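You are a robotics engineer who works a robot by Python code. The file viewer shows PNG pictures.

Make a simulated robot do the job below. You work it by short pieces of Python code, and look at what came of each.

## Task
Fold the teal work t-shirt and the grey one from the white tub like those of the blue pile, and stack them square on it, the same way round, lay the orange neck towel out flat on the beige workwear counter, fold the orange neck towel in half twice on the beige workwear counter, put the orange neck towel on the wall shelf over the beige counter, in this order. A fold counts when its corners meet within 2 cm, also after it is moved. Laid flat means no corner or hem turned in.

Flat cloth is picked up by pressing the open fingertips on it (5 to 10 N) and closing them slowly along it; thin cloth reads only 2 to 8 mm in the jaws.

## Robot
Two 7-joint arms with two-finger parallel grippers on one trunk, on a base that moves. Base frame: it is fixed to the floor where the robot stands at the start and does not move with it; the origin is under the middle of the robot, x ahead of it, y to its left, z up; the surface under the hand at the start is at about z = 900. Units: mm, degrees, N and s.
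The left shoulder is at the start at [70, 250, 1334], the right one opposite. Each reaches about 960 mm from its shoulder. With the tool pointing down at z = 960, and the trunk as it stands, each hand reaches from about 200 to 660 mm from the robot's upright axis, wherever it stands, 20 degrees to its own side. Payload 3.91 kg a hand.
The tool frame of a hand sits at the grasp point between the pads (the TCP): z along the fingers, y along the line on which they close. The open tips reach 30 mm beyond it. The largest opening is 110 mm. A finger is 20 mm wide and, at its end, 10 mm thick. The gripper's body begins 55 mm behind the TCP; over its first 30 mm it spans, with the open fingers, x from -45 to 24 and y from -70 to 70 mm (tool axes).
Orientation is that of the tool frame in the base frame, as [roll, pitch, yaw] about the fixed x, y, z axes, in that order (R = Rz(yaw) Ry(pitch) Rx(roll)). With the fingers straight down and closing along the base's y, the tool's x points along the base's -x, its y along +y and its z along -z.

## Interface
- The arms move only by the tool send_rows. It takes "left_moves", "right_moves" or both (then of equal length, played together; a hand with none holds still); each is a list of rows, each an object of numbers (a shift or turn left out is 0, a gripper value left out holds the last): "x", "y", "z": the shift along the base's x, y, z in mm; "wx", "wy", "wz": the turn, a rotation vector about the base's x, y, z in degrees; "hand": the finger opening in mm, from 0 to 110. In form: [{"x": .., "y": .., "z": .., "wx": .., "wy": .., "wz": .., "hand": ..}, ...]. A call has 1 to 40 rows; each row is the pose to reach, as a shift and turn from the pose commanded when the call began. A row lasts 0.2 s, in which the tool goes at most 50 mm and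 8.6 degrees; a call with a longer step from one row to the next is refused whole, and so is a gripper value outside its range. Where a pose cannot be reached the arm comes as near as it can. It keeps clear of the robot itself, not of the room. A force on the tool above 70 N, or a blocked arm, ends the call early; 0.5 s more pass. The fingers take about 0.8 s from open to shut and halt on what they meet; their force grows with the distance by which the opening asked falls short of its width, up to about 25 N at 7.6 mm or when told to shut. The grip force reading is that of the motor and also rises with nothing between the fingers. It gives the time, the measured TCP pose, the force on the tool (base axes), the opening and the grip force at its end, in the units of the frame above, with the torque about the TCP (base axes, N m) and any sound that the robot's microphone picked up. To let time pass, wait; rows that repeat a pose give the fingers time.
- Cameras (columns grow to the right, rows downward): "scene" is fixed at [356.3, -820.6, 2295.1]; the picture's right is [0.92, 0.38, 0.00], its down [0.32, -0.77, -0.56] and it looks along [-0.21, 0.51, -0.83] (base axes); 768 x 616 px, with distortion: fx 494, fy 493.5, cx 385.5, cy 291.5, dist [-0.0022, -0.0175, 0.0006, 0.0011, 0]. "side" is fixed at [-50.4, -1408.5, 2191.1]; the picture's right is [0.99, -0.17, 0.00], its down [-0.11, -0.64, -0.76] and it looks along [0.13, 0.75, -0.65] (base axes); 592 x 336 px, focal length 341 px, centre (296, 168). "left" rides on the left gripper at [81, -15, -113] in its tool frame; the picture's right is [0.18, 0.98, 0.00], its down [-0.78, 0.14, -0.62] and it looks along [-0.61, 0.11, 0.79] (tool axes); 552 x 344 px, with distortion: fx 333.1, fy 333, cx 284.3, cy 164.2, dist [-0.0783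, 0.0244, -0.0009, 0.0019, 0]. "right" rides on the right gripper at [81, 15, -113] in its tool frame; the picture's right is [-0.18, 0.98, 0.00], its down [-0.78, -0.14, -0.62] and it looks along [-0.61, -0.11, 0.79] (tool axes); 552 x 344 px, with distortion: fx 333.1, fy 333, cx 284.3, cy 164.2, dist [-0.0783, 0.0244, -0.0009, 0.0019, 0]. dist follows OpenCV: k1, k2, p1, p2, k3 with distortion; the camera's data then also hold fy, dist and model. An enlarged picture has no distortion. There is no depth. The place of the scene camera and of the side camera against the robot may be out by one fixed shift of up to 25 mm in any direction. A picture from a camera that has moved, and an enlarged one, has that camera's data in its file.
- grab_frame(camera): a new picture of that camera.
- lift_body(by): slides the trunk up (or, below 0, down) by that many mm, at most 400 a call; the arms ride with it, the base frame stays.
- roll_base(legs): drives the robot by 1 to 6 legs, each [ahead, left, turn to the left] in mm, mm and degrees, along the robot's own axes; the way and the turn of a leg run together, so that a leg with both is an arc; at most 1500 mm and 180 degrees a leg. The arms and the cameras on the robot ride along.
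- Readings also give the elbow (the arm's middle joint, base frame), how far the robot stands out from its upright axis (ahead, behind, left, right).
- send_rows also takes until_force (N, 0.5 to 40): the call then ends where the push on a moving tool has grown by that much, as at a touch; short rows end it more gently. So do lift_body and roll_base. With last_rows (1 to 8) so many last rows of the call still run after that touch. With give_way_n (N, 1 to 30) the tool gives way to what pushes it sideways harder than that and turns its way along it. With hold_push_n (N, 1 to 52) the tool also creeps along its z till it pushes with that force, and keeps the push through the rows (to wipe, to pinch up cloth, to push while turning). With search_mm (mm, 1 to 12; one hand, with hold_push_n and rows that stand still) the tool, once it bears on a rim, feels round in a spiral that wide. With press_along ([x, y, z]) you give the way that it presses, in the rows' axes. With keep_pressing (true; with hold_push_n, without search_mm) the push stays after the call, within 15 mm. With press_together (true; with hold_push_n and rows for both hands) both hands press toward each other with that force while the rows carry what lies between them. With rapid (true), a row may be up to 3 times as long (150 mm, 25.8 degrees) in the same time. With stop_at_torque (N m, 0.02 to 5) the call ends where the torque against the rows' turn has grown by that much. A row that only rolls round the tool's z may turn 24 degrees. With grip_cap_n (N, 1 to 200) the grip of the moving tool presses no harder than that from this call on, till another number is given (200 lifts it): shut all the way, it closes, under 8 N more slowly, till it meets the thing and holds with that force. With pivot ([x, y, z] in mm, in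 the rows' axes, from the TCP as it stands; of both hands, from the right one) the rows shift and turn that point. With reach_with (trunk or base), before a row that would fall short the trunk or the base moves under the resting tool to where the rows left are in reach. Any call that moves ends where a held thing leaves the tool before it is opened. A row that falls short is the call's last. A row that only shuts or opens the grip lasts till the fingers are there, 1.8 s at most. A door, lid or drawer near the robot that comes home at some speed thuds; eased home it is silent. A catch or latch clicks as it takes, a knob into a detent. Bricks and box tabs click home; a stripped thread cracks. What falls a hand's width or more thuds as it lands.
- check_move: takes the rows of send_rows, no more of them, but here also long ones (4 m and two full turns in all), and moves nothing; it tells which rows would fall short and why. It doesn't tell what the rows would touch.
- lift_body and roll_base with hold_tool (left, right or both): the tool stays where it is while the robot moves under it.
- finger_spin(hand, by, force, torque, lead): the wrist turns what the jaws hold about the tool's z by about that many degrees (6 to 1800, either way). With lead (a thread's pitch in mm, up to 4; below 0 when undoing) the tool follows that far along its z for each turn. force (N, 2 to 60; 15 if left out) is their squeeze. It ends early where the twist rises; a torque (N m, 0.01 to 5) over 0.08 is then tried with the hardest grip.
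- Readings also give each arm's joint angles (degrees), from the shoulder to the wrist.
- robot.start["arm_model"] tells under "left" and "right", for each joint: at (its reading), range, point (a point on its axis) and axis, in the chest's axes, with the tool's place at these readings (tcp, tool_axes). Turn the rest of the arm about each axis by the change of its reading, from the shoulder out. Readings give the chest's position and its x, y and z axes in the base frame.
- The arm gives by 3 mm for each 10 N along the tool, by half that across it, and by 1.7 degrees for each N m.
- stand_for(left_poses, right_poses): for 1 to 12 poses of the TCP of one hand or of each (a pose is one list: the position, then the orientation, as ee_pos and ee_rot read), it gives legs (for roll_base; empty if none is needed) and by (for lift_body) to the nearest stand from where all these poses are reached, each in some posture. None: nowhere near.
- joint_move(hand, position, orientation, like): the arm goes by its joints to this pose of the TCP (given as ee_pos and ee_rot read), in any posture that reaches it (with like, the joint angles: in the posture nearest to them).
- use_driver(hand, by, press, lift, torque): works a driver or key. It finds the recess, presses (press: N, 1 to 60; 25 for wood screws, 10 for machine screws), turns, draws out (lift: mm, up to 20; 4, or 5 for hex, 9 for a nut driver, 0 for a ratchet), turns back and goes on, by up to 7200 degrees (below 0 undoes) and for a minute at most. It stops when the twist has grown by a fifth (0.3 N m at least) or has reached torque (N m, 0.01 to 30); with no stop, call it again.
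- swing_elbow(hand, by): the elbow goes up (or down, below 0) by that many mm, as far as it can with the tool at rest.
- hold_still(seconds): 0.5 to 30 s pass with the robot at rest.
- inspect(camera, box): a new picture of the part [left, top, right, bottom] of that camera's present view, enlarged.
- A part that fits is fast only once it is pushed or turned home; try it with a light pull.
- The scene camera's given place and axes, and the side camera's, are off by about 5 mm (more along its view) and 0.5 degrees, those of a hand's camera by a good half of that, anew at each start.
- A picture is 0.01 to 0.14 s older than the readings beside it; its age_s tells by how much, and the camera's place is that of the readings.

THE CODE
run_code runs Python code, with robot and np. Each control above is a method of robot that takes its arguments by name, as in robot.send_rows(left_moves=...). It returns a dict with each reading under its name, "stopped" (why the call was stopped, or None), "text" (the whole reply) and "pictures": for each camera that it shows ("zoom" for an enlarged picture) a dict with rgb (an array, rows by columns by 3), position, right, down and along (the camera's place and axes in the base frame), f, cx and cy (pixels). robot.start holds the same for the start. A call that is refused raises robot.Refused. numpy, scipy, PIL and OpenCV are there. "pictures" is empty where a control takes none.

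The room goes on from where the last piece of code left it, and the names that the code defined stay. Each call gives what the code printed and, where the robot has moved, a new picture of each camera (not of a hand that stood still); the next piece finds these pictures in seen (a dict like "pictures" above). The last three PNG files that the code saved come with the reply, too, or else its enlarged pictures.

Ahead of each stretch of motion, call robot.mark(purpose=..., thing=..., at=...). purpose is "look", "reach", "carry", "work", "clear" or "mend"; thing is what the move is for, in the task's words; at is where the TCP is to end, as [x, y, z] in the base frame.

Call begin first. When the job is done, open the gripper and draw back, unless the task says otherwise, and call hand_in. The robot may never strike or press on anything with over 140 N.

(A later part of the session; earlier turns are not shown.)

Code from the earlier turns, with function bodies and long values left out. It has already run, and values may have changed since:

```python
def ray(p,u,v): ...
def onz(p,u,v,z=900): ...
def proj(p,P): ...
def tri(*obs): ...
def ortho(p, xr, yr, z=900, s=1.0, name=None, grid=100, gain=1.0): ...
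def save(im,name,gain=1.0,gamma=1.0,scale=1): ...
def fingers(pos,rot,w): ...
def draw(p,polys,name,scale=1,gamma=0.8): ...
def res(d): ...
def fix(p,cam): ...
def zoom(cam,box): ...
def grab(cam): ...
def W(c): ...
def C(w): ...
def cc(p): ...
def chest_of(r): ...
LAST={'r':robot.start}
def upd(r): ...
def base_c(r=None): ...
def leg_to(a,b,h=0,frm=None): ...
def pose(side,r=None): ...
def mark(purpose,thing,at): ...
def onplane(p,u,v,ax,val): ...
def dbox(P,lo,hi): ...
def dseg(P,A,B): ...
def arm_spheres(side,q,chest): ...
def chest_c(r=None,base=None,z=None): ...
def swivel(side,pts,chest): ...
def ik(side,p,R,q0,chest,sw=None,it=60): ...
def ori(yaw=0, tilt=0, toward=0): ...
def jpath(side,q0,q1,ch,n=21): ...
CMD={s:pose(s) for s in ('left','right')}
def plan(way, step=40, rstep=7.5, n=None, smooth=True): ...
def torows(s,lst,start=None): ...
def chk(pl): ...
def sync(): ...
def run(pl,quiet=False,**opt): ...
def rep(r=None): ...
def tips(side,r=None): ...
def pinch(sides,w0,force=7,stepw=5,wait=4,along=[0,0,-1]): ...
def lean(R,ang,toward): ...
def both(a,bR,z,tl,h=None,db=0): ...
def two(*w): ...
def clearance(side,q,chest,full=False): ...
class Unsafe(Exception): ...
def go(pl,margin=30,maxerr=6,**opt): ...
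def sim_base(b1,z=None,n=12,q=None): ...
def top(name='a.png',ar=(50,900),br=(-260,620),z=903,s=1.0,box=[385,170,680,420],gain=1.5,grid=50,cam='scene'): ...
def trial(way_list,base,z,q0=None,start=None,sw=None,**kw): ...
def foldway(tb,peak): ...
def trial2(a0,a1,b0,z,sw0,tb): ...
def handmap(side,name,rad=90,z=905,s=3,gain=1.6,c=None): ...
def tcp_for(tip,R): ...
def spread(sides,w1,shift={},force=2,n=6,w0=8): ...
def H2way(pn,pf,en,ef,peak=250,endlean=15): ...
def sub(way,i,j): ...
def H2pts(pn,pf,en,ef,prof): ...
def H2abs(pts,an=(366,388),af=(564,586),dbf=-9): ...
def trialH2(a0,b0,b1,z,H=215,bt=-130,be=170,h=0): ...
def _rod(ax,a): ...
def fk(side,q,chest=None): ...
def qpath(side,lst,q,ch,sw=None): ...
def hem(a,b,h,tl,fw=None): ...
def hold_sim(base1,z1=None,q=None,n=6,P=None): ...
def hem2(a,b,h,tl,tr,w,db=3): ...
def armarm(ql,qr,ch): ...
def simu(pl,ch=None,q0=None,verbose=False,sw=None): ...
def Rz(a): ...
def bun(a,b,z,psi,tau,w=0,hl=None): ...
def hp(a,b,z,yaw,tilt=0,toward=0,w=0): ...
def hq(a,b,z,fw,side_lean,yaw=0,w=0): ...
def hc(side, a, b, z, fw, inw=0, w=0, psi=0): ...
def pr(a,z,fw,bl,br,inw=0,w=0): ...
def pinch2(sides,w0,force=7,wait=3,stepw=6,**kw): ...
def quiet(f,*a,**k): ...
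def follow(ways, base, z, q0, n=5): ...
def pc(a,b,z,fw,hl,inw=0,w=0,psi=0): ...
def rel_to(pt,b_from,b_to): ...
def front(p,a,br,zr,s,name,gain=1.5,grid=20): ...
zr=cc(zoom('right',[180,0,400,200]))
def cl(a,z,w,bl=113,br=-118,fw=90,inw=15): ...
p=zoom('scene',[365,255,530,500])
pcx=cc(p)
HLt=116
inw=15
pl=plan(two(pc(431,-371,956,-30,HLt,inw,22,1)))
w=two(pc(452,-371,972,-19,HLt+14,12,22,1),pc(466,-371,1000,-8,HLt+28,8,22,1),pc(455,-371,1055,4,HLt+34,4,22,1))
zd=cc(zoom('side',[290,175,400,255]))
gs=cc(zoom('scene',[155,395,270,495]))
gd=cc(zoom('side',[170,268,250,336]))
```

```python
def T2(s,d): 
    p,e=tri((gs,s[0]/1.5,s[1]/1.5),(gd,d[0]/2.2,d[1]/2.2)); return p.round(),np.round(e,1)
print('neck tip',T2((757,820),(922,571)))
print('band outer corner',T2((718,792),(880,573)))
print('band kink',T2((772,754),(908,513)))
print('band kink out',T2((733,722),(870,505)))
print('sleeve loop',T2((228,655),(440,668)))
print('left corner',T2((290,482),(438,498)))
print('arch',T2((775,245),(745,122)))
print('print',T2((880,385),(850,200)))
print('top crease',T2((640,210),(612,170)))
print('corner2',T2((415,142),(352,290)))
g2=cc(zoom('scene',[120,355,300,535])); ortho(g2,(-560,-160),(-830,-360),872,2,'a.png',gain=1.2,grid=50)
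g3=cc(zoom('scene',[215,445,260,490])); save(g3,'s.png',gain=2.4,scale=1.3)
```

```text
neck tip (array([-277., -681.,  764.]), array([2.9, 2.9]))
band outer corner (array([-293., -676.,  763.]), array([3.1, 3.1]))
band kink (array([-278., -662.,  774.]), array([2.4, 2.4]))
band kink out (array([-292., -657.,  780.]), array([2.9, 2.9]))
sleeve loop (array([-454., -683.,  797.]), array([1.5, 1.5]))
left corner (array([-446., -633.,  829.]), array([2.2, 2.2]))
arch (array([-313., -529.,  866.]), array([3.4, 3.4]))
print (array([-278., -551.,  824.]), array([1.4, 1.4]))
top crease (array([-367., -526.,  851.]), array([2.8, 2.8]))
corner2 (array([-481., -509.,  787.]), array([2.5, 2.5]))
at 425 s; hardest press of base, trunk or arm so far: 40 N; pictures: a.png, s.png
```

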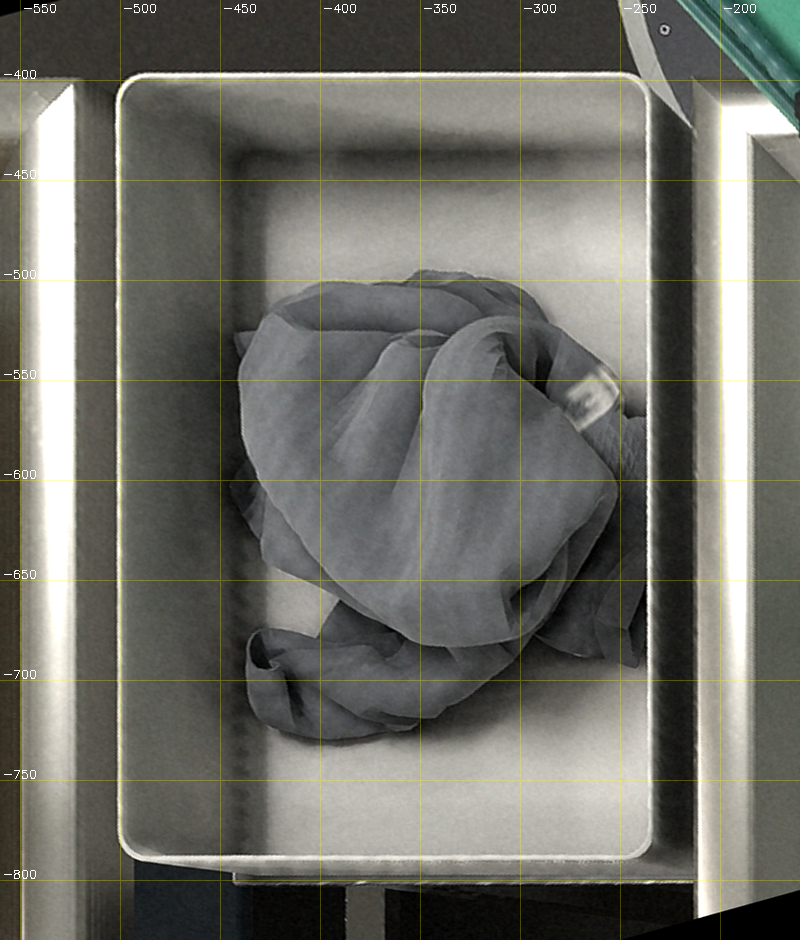

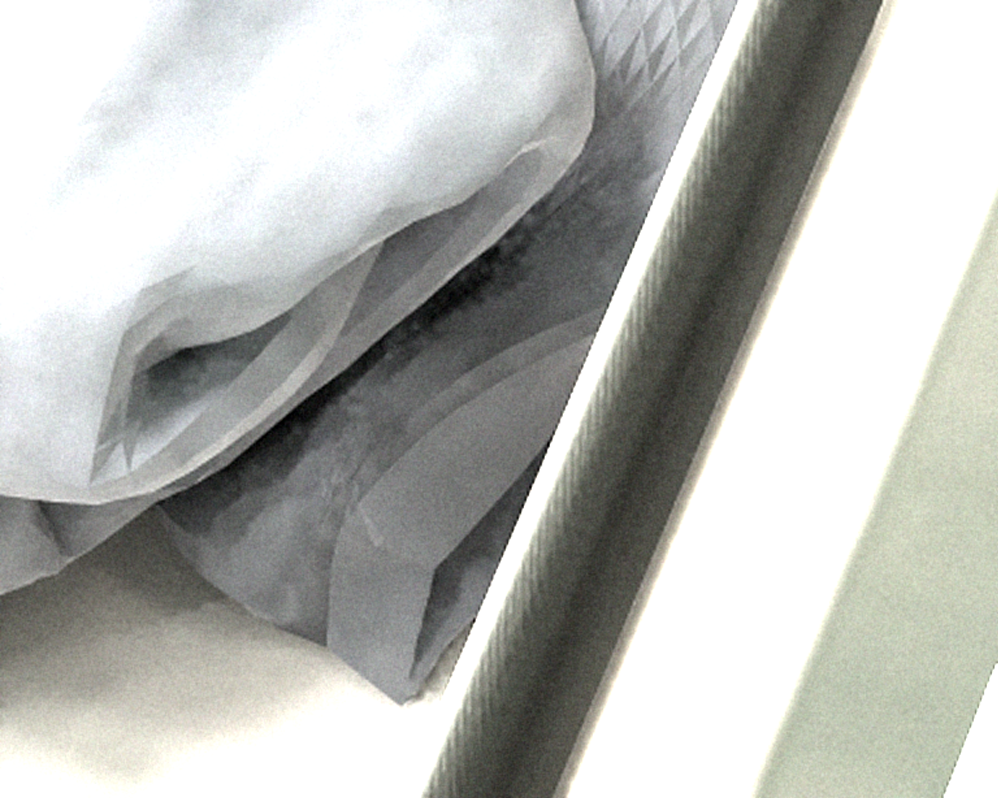

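```python
PILE_TOP=968
B1=[-620,-75,0]
assert sim_base(B1)>35
w={'right':[hp(-150,-560,1060,30,12,0,30),hp(-300,-668,935,0,15,0,44)],'left':[hp(-60,60,1050,-40,25,0,30),hp(-130,150,1030,0,45,0,40)]}
trial([w],B1,1398)
mark('reach','grey t-shirt',[-308,-668,964])
r=upd(robot.roll_base(legs=[leg_to(*B1)])); sync(); assert not r['stopped']
r=go(plan(w))
p=zoom('scene',[370,340,540,500]); pcx=cc(p); ortho(pcx,(90,560),(-580,-180),952,2,'b.png',gain=1.6,grid=50)
zr=cc(grab('right')); save(zr,'r.png',gain=1.5,scale=1.8)
```

```text
sim base {'left': (69, 'shelf', 7, np.float64(0.45)), 'right': (156, 'pile', 17, np.float64(0.0))}
 sim left 16 rows; clear (30, 'lwall', 7, 15) err 0 q [38, 57, -75, 134, 6, -77, 80] elb [-403.  500. 1216.] sw 78
 sim right 16 rows; clear (115, 'steel', 17, 15) err 0 q [98, 107, -138, 111, 66, -39, 16] elb [-650. -712. 1371.] sw 115
 sim left 16 rows; clear (29, 'lwall', 7, 15) err 0 q [38, 57, -75, 135, 5, -77, 81] elb [-399.  501. 1217.] sw 79
 sim right 16 rows; clear (115, 'steel', 17, 15) err 0 q [98, 108, -138, 112, 65, -40, 15] elb [-653. -709. 1367.] sw 115
Traceback (most recent call last):
  File "code157", line 8, in <module>
    r=go(plan(w))
  File "code24", line 25, in go
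    if o['clear']<margin or o['err']>maxerr: raise Unsafe('not run: clearance %s, ik error %s'%(o['clear'],o['err']))
                                             ^^^^^^^^^^^^^^^^^^^^^^^^^^^^^^^^^^^^^^^^^^^^^^^^^^^^^^^^^^^^^^^^^^^^^^^^
Unsafe: not run: clearance 29, ik error 0.02286563975417454
at 428 s; hardest press of base, trunk or arm so far: 40 N; pictures: scene, right, left, side
```

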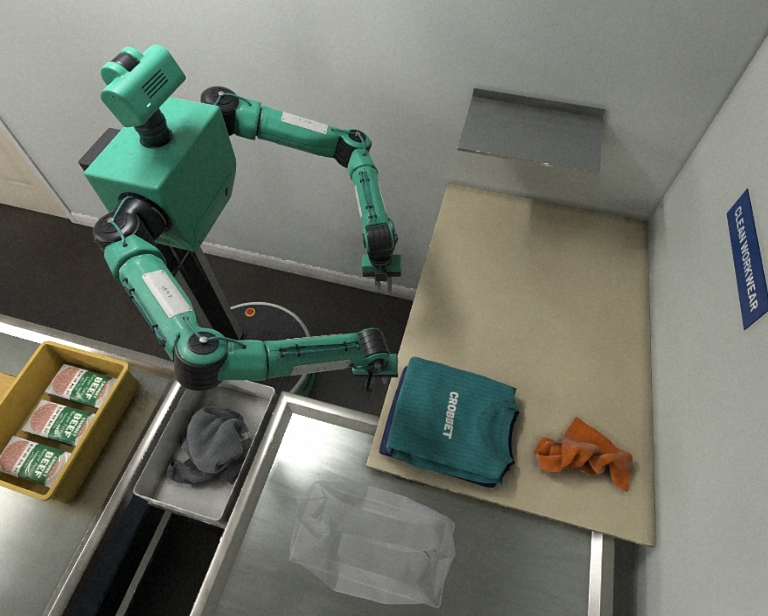

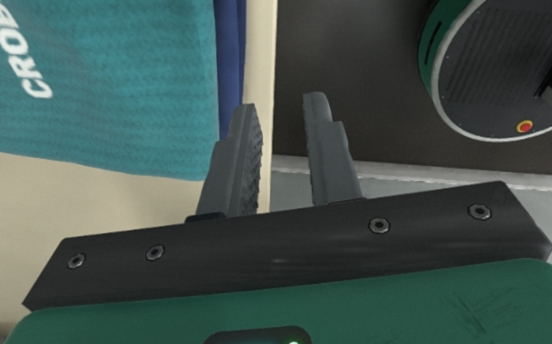

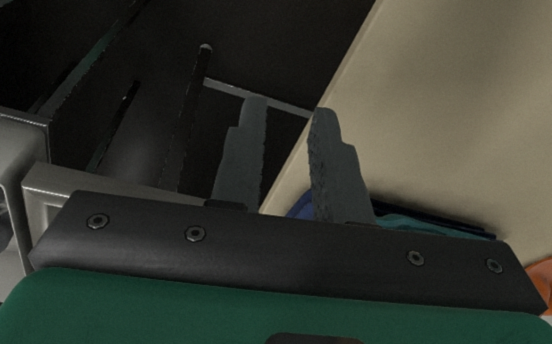

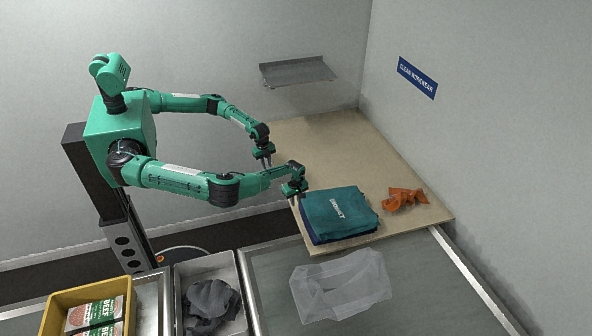

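```python
rep()
p=zoom('scene',[370,340,540,500]); pcx=cc(p); ortho(pcx,(90,560),(-580,-180),952,2,'b.png',gain=1.6,grid=50)
ch=chest_c(); qn={s:np.array(LAST['r'][s+'_joint angles']) for s in CMD}
for swv in (110,80,60):
    q0=dict(qn); q0['right']=ik('right',*CMD['right'][:2],qn['right'],ch,swv,it=80)[0]; print('sw',swv,q0['right'].round(),fk('right',q0['right'],ch)[2][3].round())
    q=trial([{'right':[hp(-150,-560,1060,30,12,0,30),hp(-300,-668,935,0,15,0,44)]},{'right':[hp(-287,-670,765,0,15,0,44)]},{'right':[hp(-310,-640,950,0,25),hp(-300,-610,1250,0,50),hp(-230,-590,1560,0,80)]}],base_c(),1398,q0)
```

```text
t 428.0 stopped: None | base [-622.1  -73.5    0. ] chest z 1397.6
  left tcp [  25.   -68.  1084.6] z [0.09, -0.05, -0.99] y [0.97, 0.23, 0.07] F [0.5 0.1 0.5] w 21.5 g 0.1 elb [-177.  267. 1273.] q [71, 16, -80, 82, 68, -87, -13] sw 75 clr 224 pile
  right tcp [  91.7 -363.7 1086.8] z [0.05, 0.09, -0.99] y [-0.97, -0.24, -0.07] F [-0.3 -0.1 -0.2] w 21.5 g 0.1 elb [-222. -559. 1407.] q [93, 38, -114, 75, 101, -64, -71] sw 110 clr 160 pile
  extra {'hardest press of base, trunk or arm so far': '40 N', 'stops so far': 1}
sw 110 [  93.   38. -114.   74.  102.  -64.  -71.] [-218. -557. 1405.]
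 sim right 16 rows; clear (115, 'steel', 17, 15) err 0 q [98, 107, -138, 111, 66, -40, 15] elb [-651. -710. 1369.] sw 115
 sim right 5 rows; clear (-38, 'steel', 16, 4) err 0 q [60, 75, -131, 87, 27, -9, 73] elb [-459. -706. 1328.] sw 152
 sim right 20 rows; clear (-17, 'steel', 17, 0) err 77 q [52, 146, -43, 132, -1, 8, 130] elb [-801. -558. 1608.] sw 110
sw 80 [ 71.  39. -76.  74.  78. -82. -71.] [-240. -565. 1297.]
 sim right 16 rows; clear (115, 'steel', 18, 15) err 0 q [41, 100, -93, 111, 66, -26, 26] elb [-586. -721. 1434.] sw 133
 sim right 5 rows; clear (-38, 'steel', 16, 4) err 0 q [35, 78, -100, 87, 48, -13, 44] elb [-498. -710. 1312.] sw 143
 sim right 20 rows; clear (-17, 'steel', 17, 0) err 65 q [53, 146, -43, 132, -9, 8, 138] elb [-804. -558. 1605.] sw 109
sw 60 [ 58.  34. -52.  74.  62. -94. -76.] [-251. -538. 1228.]
 sim right 16 rows; clear (115, 'steel', 18, 15) err 0 q [0, 102, -59, 111, 62, -19, 36] elb [-544. -718. 1464.] sw 142
 sim right 5 rows; clear (-38, 'steel', 16, 4) err 0 q [2, 77, -59, 87, 57, -20, 28] elb [-540. -708. 1290.] sw 132
 sim right 20 rows; clear (-17, 'steel', 18, 0) err 45 q [55, 146, -43, 132, -29, 9, 157] elb [-812. -558. 1595.] sw 106
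at 428 s; hardest press of base, trunk or arm so far: 40 N; pictures: b.png
```

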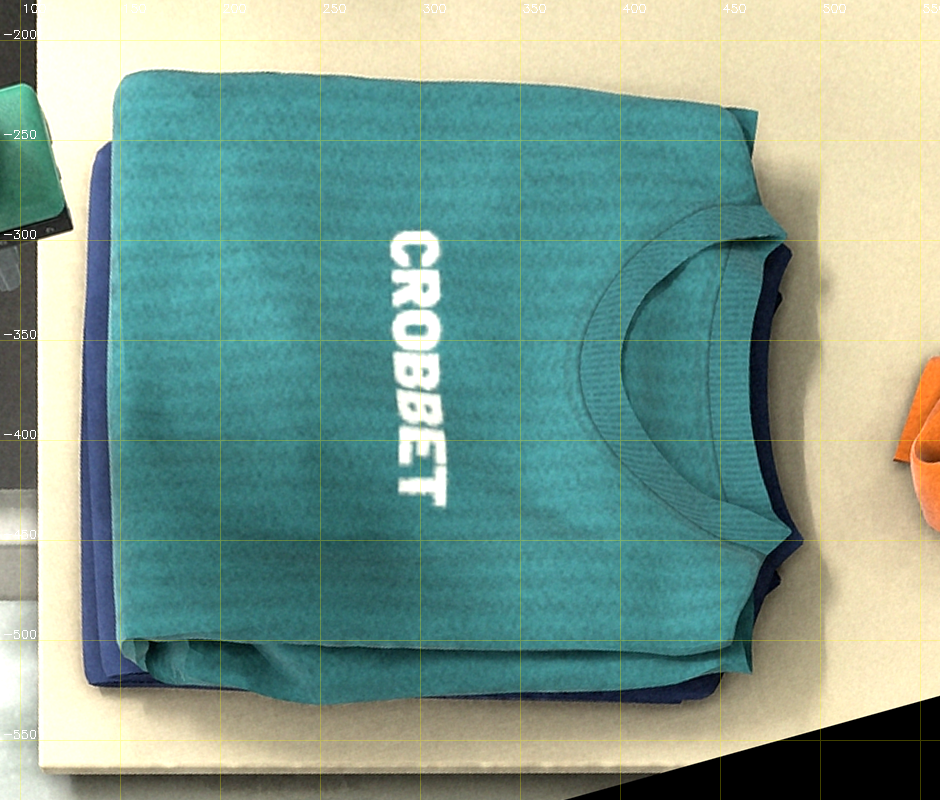

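```python
B2=[-760,-75,0]
def hd(a,b,z,fw,head,w=0,yaw=0): 
    R=Rz(head)@ori(yaw,fw,0); return (tcp_for([a,b,z],R),R,w)
for swv in (110,80):
    q0=dict(qn); q0['right']=ik('right',*CMD['right'][:2],qn['right'],ch,swv,it=80)[0]
    q=trial([{'right':[hp(-220,-560,1030,30,12,0,30),hp(-300,-668,935,0,15,0,44)]},{'right':[hp(-287,-670,765,0,15,0,44)]},{'right':[hp(-310,-640,950,0,25),hd(-310,-610,1230,55,-15)]}],B2,1398,q0)
    q=trial([{'right':[hd(-260,-540,1500,80,-10),hd(-150,-200,1640,85,15)]}],B2,1495,q)
```

```text
sim right 15 rows; clear (115, 'steel', 17, 14) err 0 q [90, 84, -130, 97, 78, -36, 20] elb [-636. -721. 1386.] sw 120
 sim right 5 rows; clear (-38, 'steel', 16, 4) err 0 q [67, 62, -133, 72, 93, -11, 16] elb [-512. -671. 1308.] sw 145
 sim right 12 rows; clear (-18, 'steel', 18, 0) err 0 q [106, 114, -110, 137, 40, -51, 54] elb [-829. -698. 1353.] sw 87
 sim right 14 rows; clear (455, 'steel', 19, 0) err 0 q [120, 49, -94, 128, 34, -64, 84] elb [-452. -615. 1632.] sw 98
 sim right 15 rows; clear (115, 'steel', 17, 14) err 0 q [42, 85, -78, 97, 75, -40, 18] elb [-654. -722. 1363.] sw 114
 sim right 5 rows; clear (-38, 'steel', 16, 4) err 0 q [35, 67, -82, 72, 77, -27, 12] elb [-589. -684. 1255.] sw 119
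 sim right 12 rows; clear (-18, 'steel', 17, 0) err 0 q [55, 114, -73, 137, 29, -39, 79] elb [-804. -699. 1486.] sw 109
 sim right 14 rows; clear (455, 'steel', 19, 0) err 0 q [83, 41, -51, 128, 30, -80, 58] elb [-379. -574. 1469.] sw 66
at 428 s; hardest press of base, trunk or arm so far: 40 N; pictures: none, as the robot has not moved
```

```python
r=upd(robot.swing_elbow(hand='right',by=-110)); sync()
assert sim_base(B2)>35
r=upd(robot.roll_base(legs=[leg_to(*B2)])); sync(); assert not r['stopped']
r=go(plan({'right':[hp(-220,-560,1030,30,12,0,30),hp(-318,-668,890,0,15,0,44)]}),margin=30)
zr=cc(grab('right')); save(zr,'r.png',gain=1.4,scale=1.8)
zr2=cc(zoom('right',[160,0,400,190])); save(zr2,'r2.png',gain=1.6,scale=1.8)
```

```text
sim base {'left': (229, 'pile', 17, np.float64(0.0)), 'right': (163, 'pile', 18, np.float64(0.0))}
 sim right 15 rows; clear (70, 'steel', 17, 14) err 0 q [35, 84, -78, 96, 71, -34, 21] elb [-646. -722. 1350.] sw 119
t 435.4 stopped: None | base [-755.9  -73.2   -0.1] chest z 1397.8
  left tcp [-114.5  -70.4 1085. ] z [0.09, -0.05, -0.99] y [0.97, 0.23, 0.07] F [-0.  -0.1  0.8] w 21.5 g 0.0 elb [-317.  265. 1273.] q [71, 16, -80, 81, 68, -86, -13] sw 75 clr 267 lwall
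  right tcp [-326.3 -668.3  919.1] z [0.26, 0.0, -0.97] y [-0.0, 1.0, 0.0] F [ 0.   0.2 -0.4] w 43.7 g 0.0 elb [-650. -722. 1352.] q [34, 84, -77, 96, 71, -34, 21] sw 119 clr 72 steel
  extra {'hardest press of base, trunk or arm so far': '40 N', 'stops so far': 1}
at 435 s; hardest press of base, trunk or arm so far: 40 N; pictures: scene, right, left, side, r.png, r2.png
```

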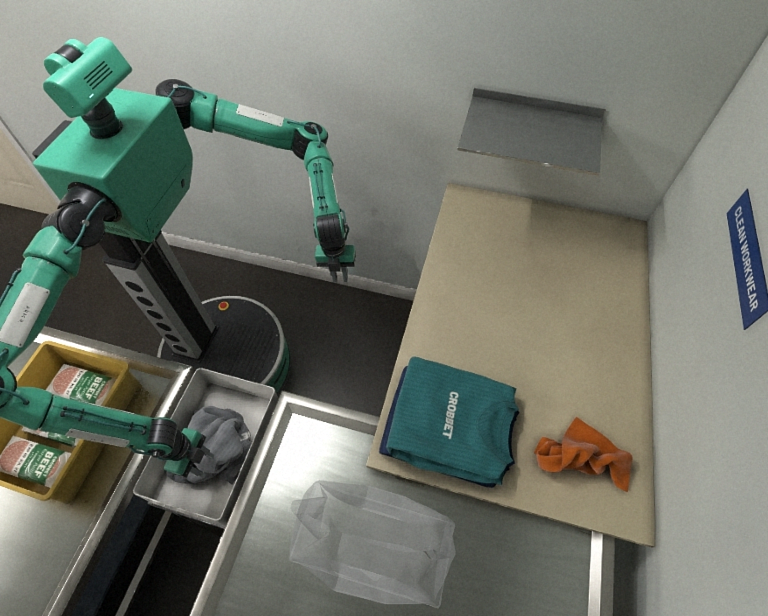

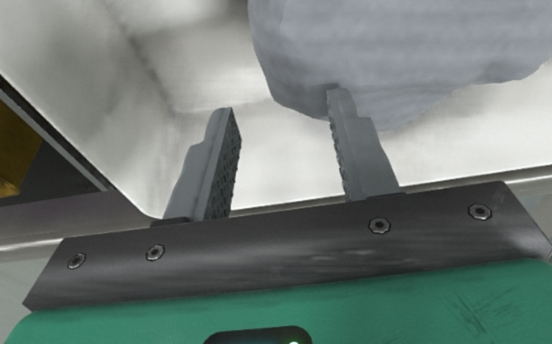

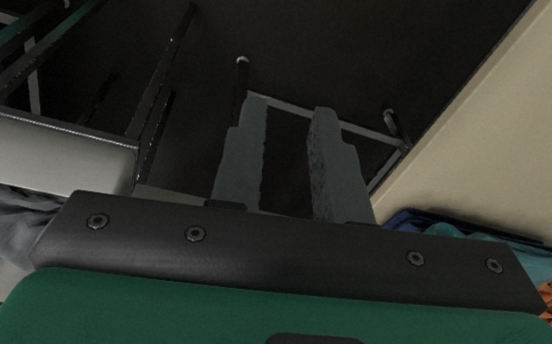

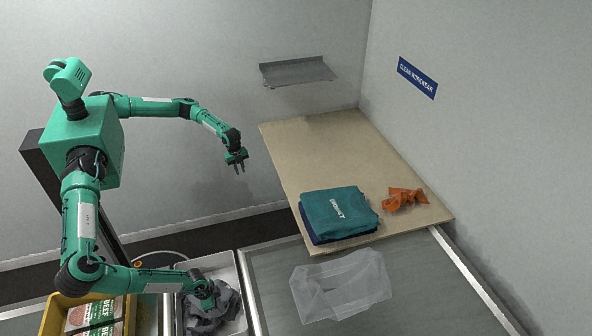

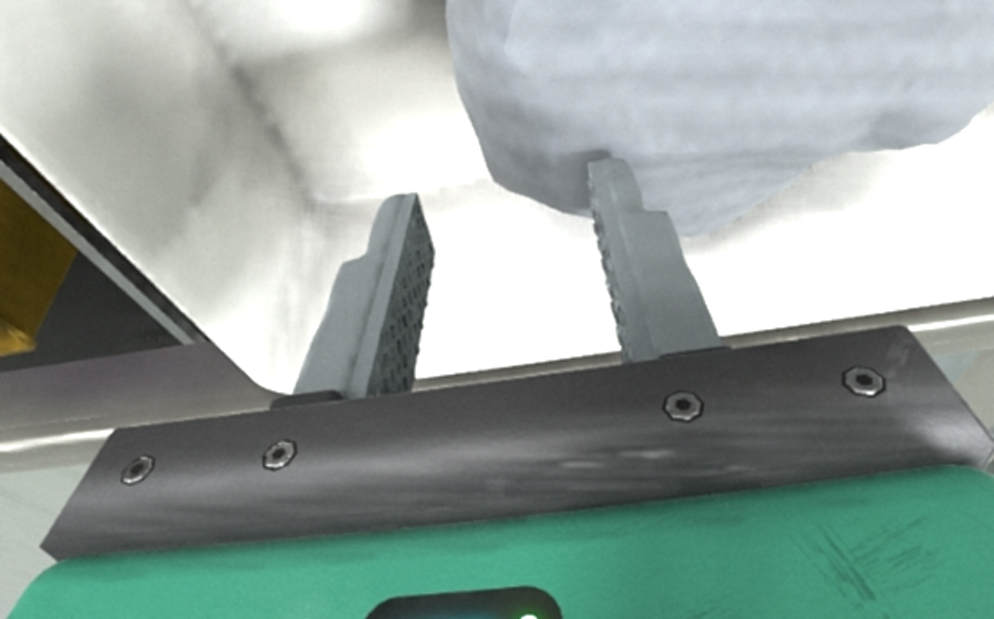

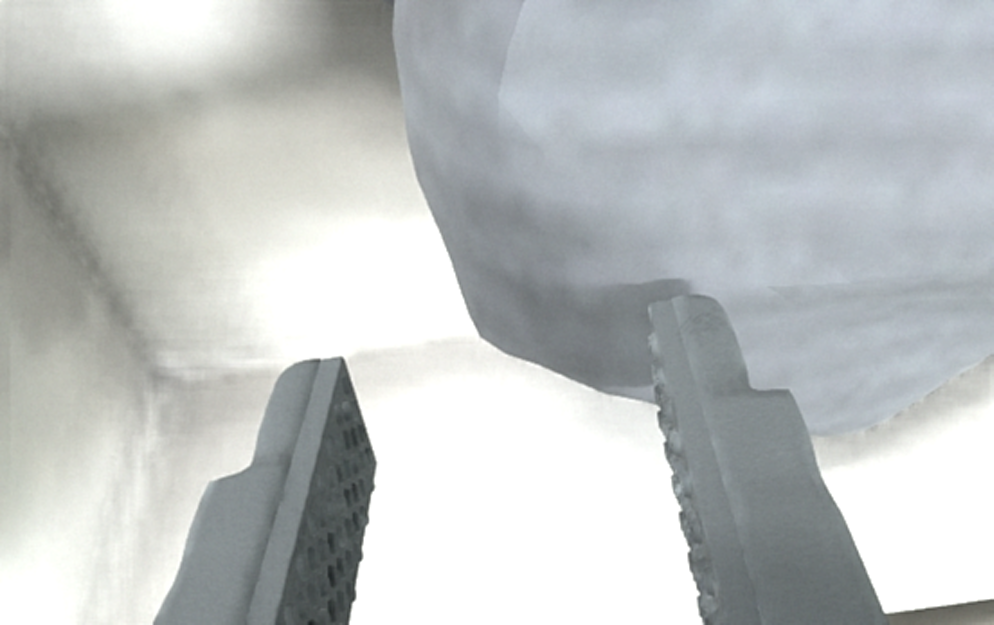

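```python
print(tri((gs,597/1.5,712/1.5),(zr,490/1.8,178/1.8)))
print(tri((gs,840/1.5,535/1.5),(zr,697/1.8,238/1.8)))
print(T2((597,712),(805,458)),T2((852,520),(903,275)),T2((440,672),(655,548)))
for u,v in ((285,393),(600,358),(990,300)): print('rim',onz(zr,u/1.8,v/1.8,872))
print('floor corner',onz(zr,308/1.8,203/1.8,760))
save(zoom('side',[170,268,250,336]),'s2.png',gain=1.5,scale=2.2); save(zoom('scene',[155,395,270,495]),'s.png',gain=1.5,scale=1.3)
```

```text
(array([-306.4, -676.3,  862.8]), [0.2701561908941333, 0.2701561908941113])
(array([-258.1, -606.7,  859.2]), [0.9580918714503459, 0.9580918714503897])
(array([-307., -676.,  860.]), array([0.6, 0.6])) (array([-262., -598.,  837.]), array([2.4, 2.4])) (array([-370., -676.,  829.]), array([3.6, 3.6]))
rim [-207.  -794.8  872. ]
rim [-202.5 -648.8  872. ]
rim [-206.  -483.8  872. ]
floor corner [-221.  -795.6  760. ]
at 435 s; hardest press of base, trunk or arm so far: 40 N; pictures: s2.png, s.png
```

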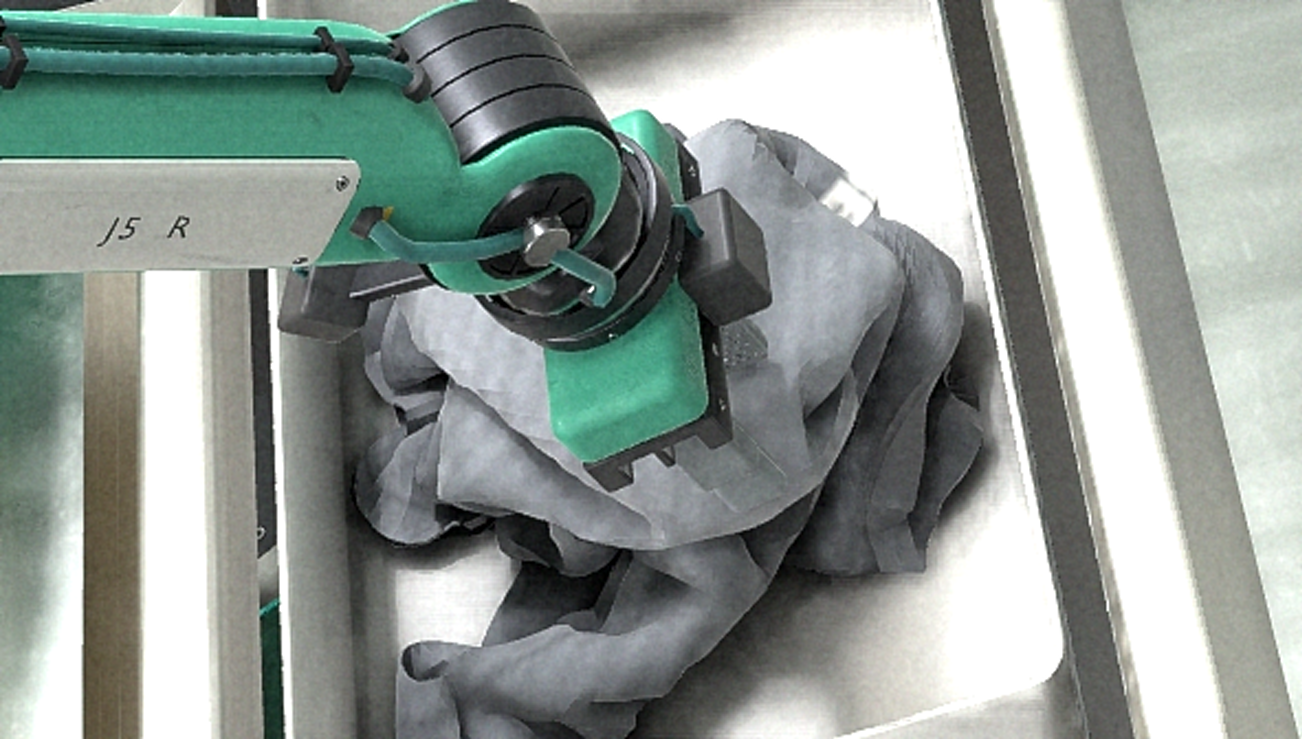

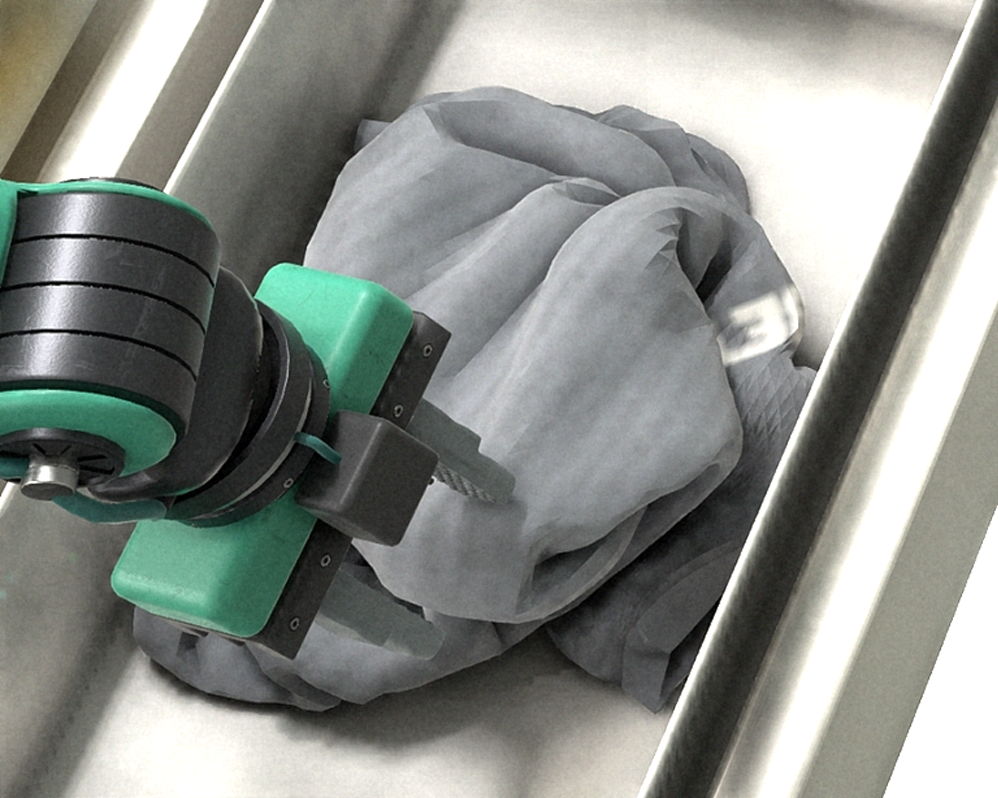

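```python
mark('reach','grey t-shirt',[-292,-670,798])
w={'right':[hp(-300,-700,897,0,11,0,20),hp(-290,-704,850,0,10,0,20),hp(-287,-702,800,0,10,0,20),hp(-286,-674,793,0,10,0,42)]}
r=go(plan(w,step=18),margin=-60)
zr=cc(grab('right')); save(zr,'r.png',gain=1.4,scale=1.8)
save(zoom('side',[170,268,250,336]),'s2.png',gain=1.5,scale=2.2); save(zoom('scene',[185,425,265,495]),'s.png',gain=1.8,scale=1.3)
```

```text
sim right 10 rows; clear (-26, 'steel', 17, 9) err 0 q [35, 69, -78, 76, 77, -37, 10] elb [-591. -694. 1266.] sw 115
t 438.0 stopped: None | base [-755.9  -73.2   -0.1] chest z 1399.0
  left tcp [-114.5  -70.2 1085. ] z [0.09, -0.05, -0.99] y [0.97, 0.23, 0.07] F [0.  0.1 0.3] w 21.5 g 0.1 elb [-317.  265. 1274.] q [71, 16, -80, 81, 68, -86, -13] sw 75 clr 267 lwall
  right tcp [-290.5 -673.3  821.9] z [0.17, 0.0, -0.98] y [-0.0, 1.0, 0.0] F [ 0.  -0.7  0. ] w 41.4 g 0.0 elb [-592. -693. 1270.] q [35, 69, -78, 76, 77, -36, 11] sw 116 clr -24 steel
  extra {'hardest press of base, trunk or arm so far': '40 N', 'stops so far': 1}
at 438 s; hardest press of base, trunk or arm so far: 40 N; pictures: scene, right, side, r.png, s2.png, s.png
```

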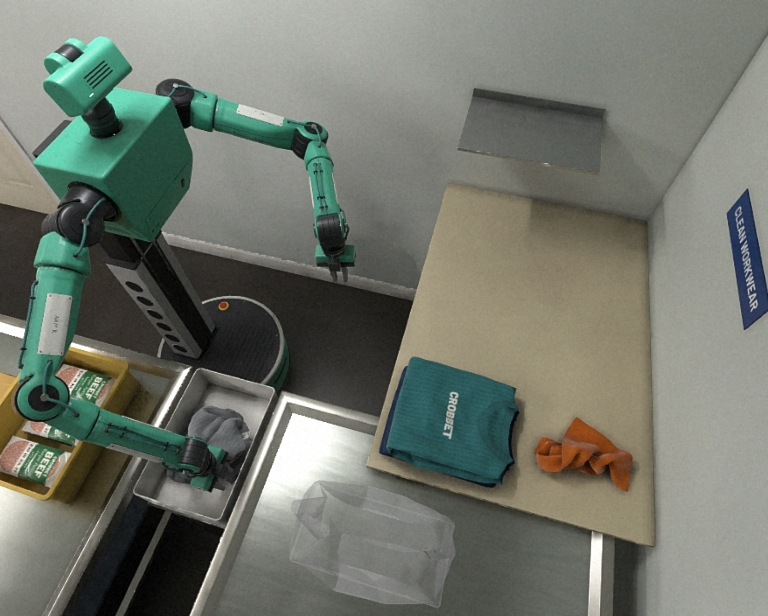

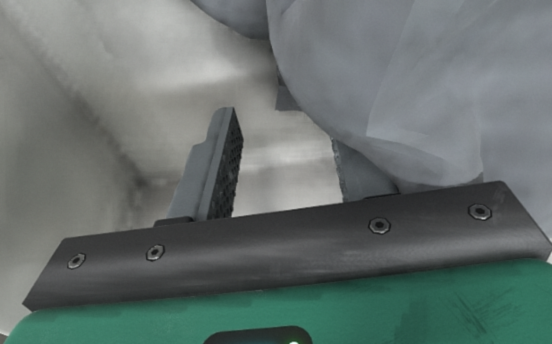

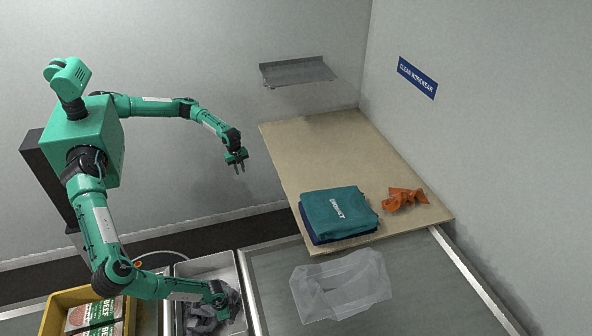

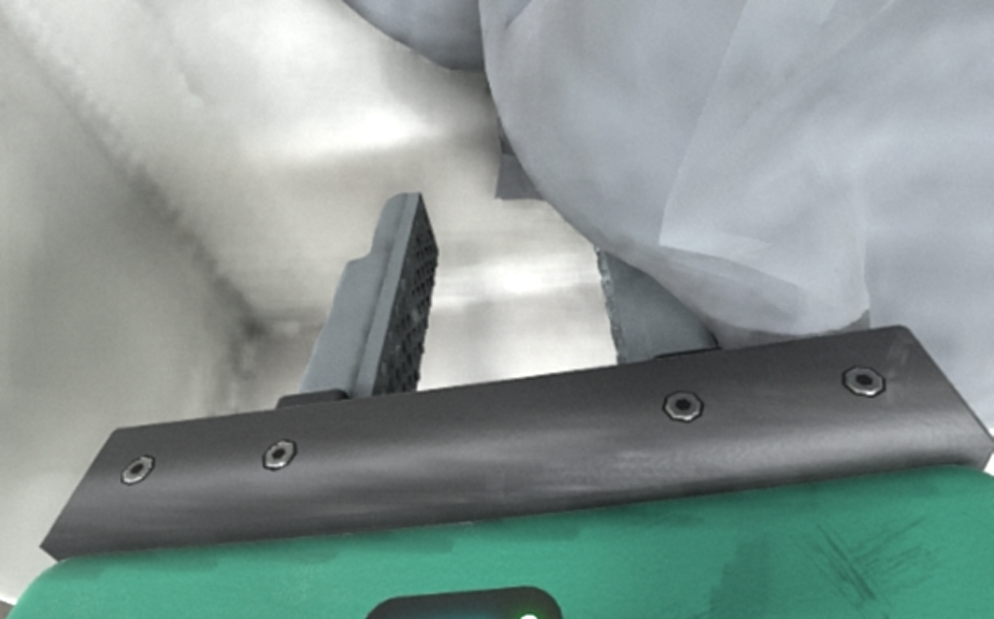

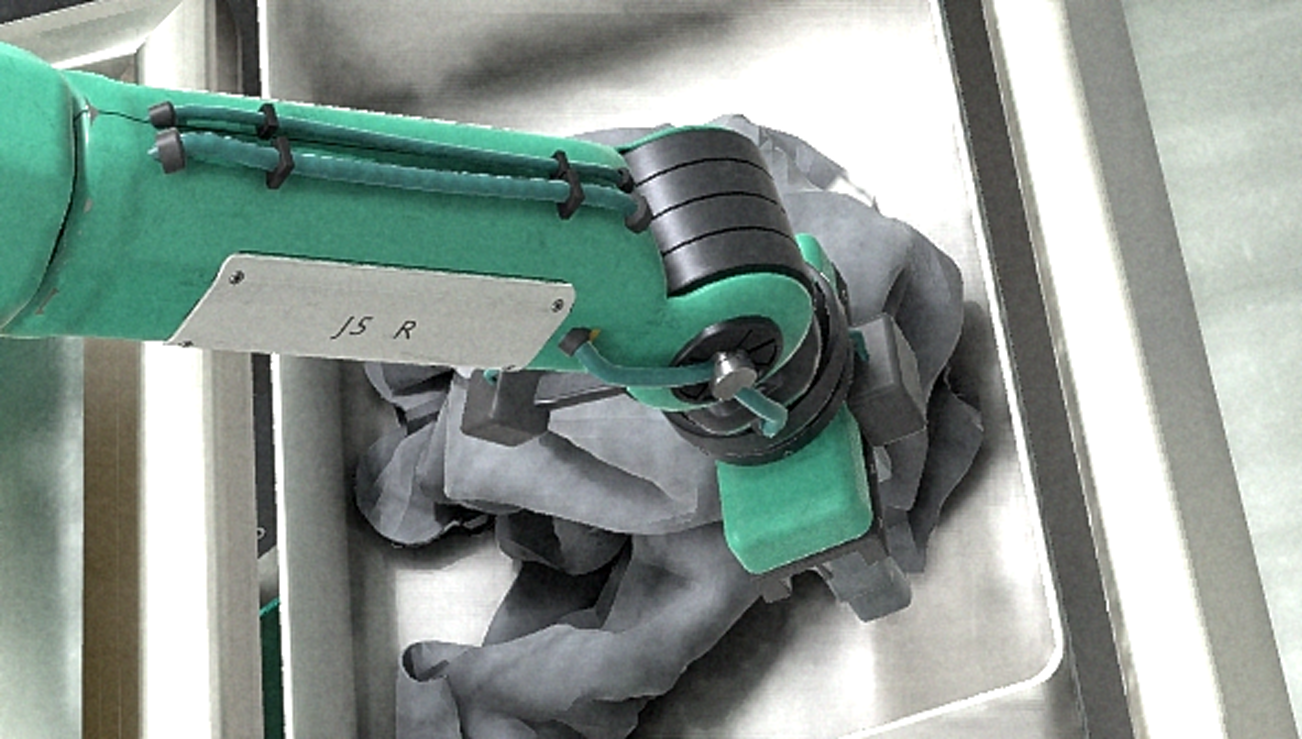

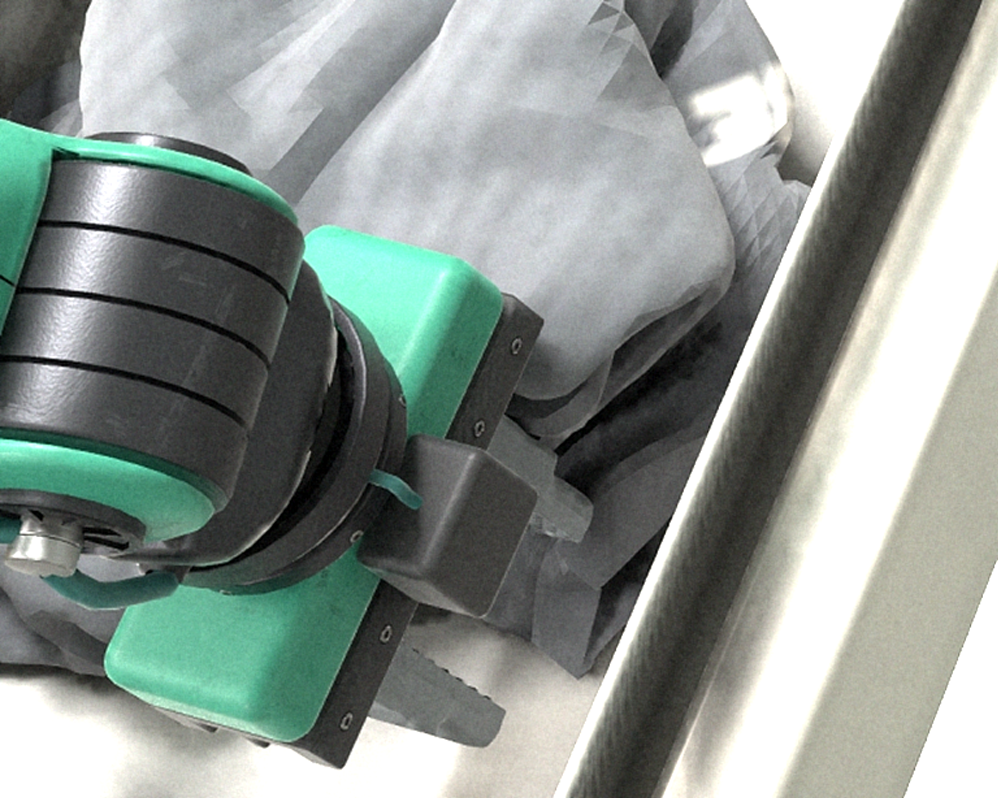

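```python
t=tri((gs,757/1.5,820/1.5),(zr,497/1.8,197/1.8)); print(t, onz(zr,497/1.8,197/1.8,763))
nt=t[0]
r=go(plan({'right':[hp(nt[0]-9,nt[1]+12,nt[2]+5,0,10,0,42)]},step=8),margin=-70,until_force=5)
r=pinch2(['right'],42,4,5)
zr=cc(grab('right')); save(zr,'r.png',gain=1.4,scale=1.8); save(zoom('scene',[185,425,265,495]),'s.png',gain=1.8,scale=1.3)
```

```text
(array([-275.6, -679.9,  774. ]), [0.21599447788821333, 0.21599447788836001]) [-266.9 -681.2  763. ]
 sim right 2 rows; clear (-36, 'steel', 17, 1) err 0 q [35, 67, -79, 74, 77, -36, 11] elb [-585. -688. 1257.] sw 115
t 438.9 stopped: None | base [-755.9  -73.2   -0.1] chest z 1399.0
  left tcp [-114.3  -70.1 1085. ] z [0.09, -0.05, -0.99] y [0.97, 0.23, 0.07] F [0.  0.2 0.3] w 21.5 g 0.1 elb [-317.  265. 1274.] q [71, 16, -80, 81, 68, -86, -13] sw 75 clr 267 lwall
  right tcp [-290.2 -668.2  808.6] z [0.17, 0.0, -0.98] y [-0.0, 1.0, 0.0] F [-0.1 -0.1  0.4] w 41.4 g 0.0 elb [-588. -687. 1260.] q [34, 68, -79, 74, 77, -36, 11] sw 115 clr -36 steel
  extra {'hardest press of base, trunk or arm so far': '40 N', 'stops so far': 1}
t 447.7 stopped: None | base [-755.9  -73.2   -0.1] chest z 1399.1
  left tcp [-114.6  -70.  1084.7] z [0.09, -0.05, -0.99] y [0.97, 0.23, 0.07] F [-0.1  0.2  0.3] w 21.5 g 0.0 elb [-317.  265. 1274.] q [71, 16, -80, 81, 68, -86, -13] sw 75 clr 266 lwall
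  right tcp [-289.8 -667.5  798.8] z [0.17, 0.0, -0.98] y [-0.0, 1.0, 0.0] F [0.4 0.8 4.2] w 0.7 g 1.0 elb [-585. -684. 1253.] q [34, 66, -78, 73, 77, -35, 10] sw 115 clr -36 steel
  extra {'left_mean force': [-0.07, 0.17, 0.27], 'right_mean force': [0.04, 0.68, 2.94], 'hardest press of base, trunk or arm so far': '40 N', 'stops so far': 1}
at 448 s; hardest press of base, trunk or arm so far: 40 N; pictures: scene, right, side, r.png, s.png
```

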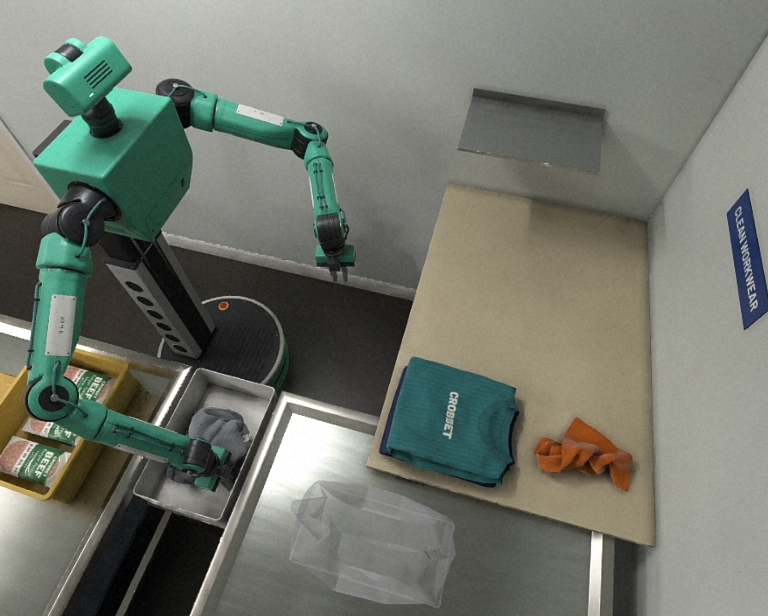

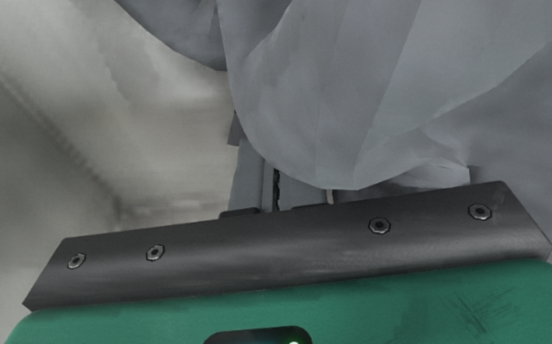

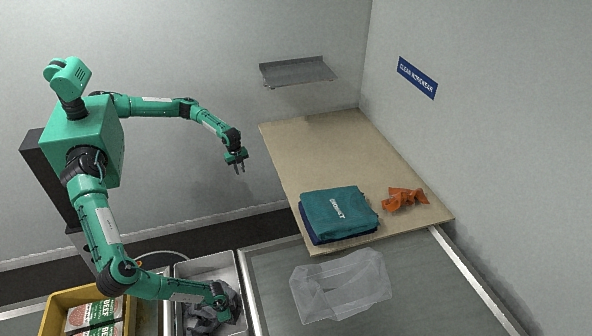

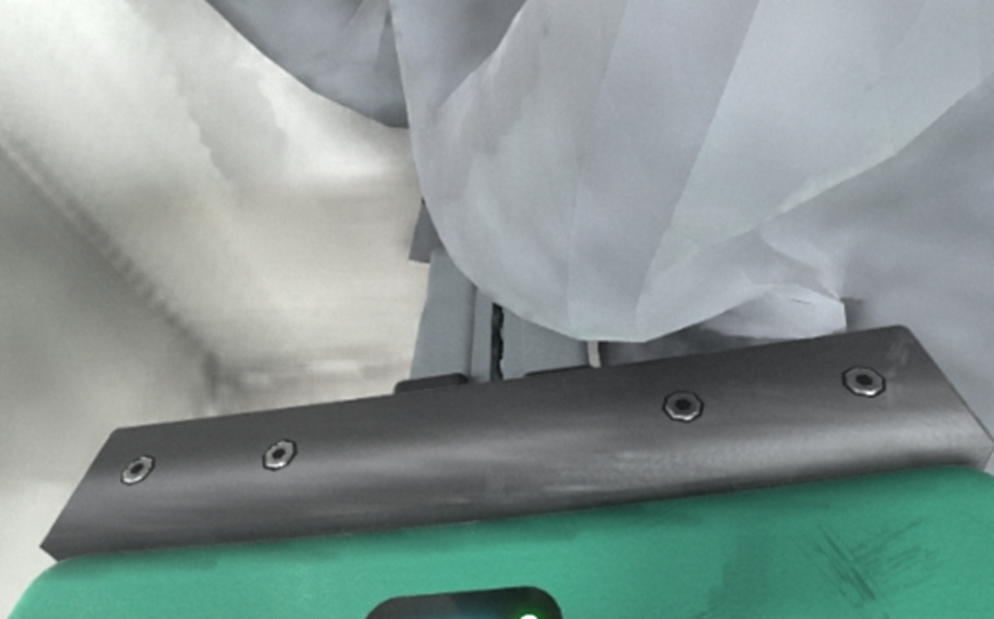

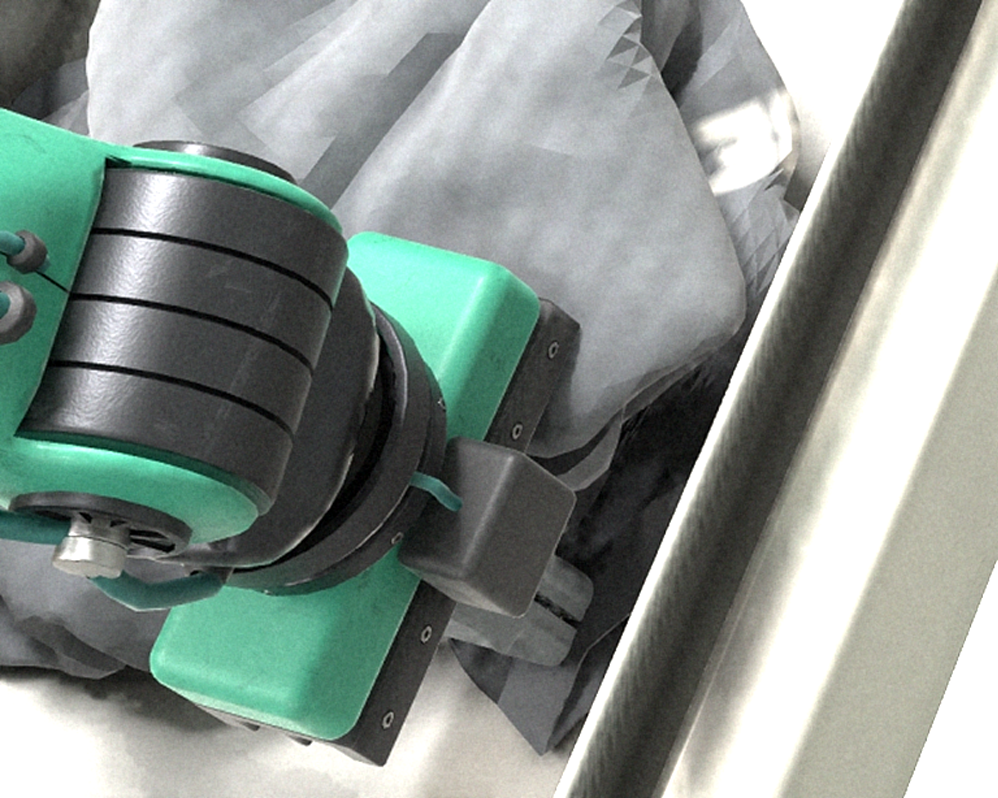

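```python
r=go(plan({'right':[hp(-285,-670,777,0,10,0,0),hp(-285,-672,777,0,10,0,42),hp(-285,-672,777,0,10,0,42),hp(-285,-672,768,0,10,0,42)]},step=6),margin=-70,quiet=True); rep()
save(zoom('scene',[185,425,265,495]),'s0.png',gain=1.8,scale=1.3)
r=pinch2(['right'],42,6,4)
zr=cc(grab('right')); save(zr,'r.png',gain=1.4,scale=1.8); save(zoom('scene',[185,425,265,495]),'s.png',gain=1.8,scale=1.3)
```

```text
sim right 4 rows; clear (-36, 'steel', 17, 0) err 0 q [34, 66, -78, 71, 78, -35, 9] elb [-582. -684. 1249.] sw 116
t 449.2 stopped: None | base [-755.9  -73.2   -0.1] chest z 1399.2
  left tcp [-114.8  -69.6 1084.9] z [0.09, -0.05, -0.99] y [0.97, 0.23, 0.07] F [0.  0.1 0.5] w 21.5 g 0.1 elb [-317.  265. 1274.] q [71, 16, -80, 81, 68, -86, -13] sw 75 clr 266 lwall
  right tcp [-290.  -672.8  799. ] z [0.17, 0.0, -0.98] y [-0.0, 1.0, 0.0] F [ 0.1 -0.9  5.4] w 41.8 g 0.0 elb [-586. -684. 1253.] q [33, 66, -78, 72, 78, -35, 9] sw 116 clr -36 steel
  extra {'hardest press of base, trunk or arm so far': '40 N', 'stops so far': 1}
t 456.5 stopped: None | base [-755.9  -73.2   -0.1] chest z 1399.1
  left tcp [-114.7  -69.9 1084.8] z [0.09, -0.05, -0.99] y [0.97, 0.23, 0.07] F [0.1 0.1 0.3] w 21.5 g 0.1 elb [-317.  264. 1274.] q [71, 16, -80, 81, 68, -86, -13] sw 75 clr 267 lwall
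  right tcp [-289.4 -672.5  798.8] z [0.17, -0.0, -0.99] y [0.0, 1.0, -0.0] F [-0.6  1.4  5.7] w 2.6 g 6.7 elb [-585. -684. 1252.] q [34, 66, -78, 72, 77, -35, 9] sw 115 clr -36 steel
  extra {'left_mean force': [0.01, 0.1, 0.39], 'right_mean force': [-0.76, 0.85, 5.81], 'hardest press of base, trunk or arm so far': '40 N', 'stops so far': 1}
at 458 s; hardest press of base, trunk or arm so far: 40 N; pictures: scene, right, side, s0.png, r.png, s.png
```

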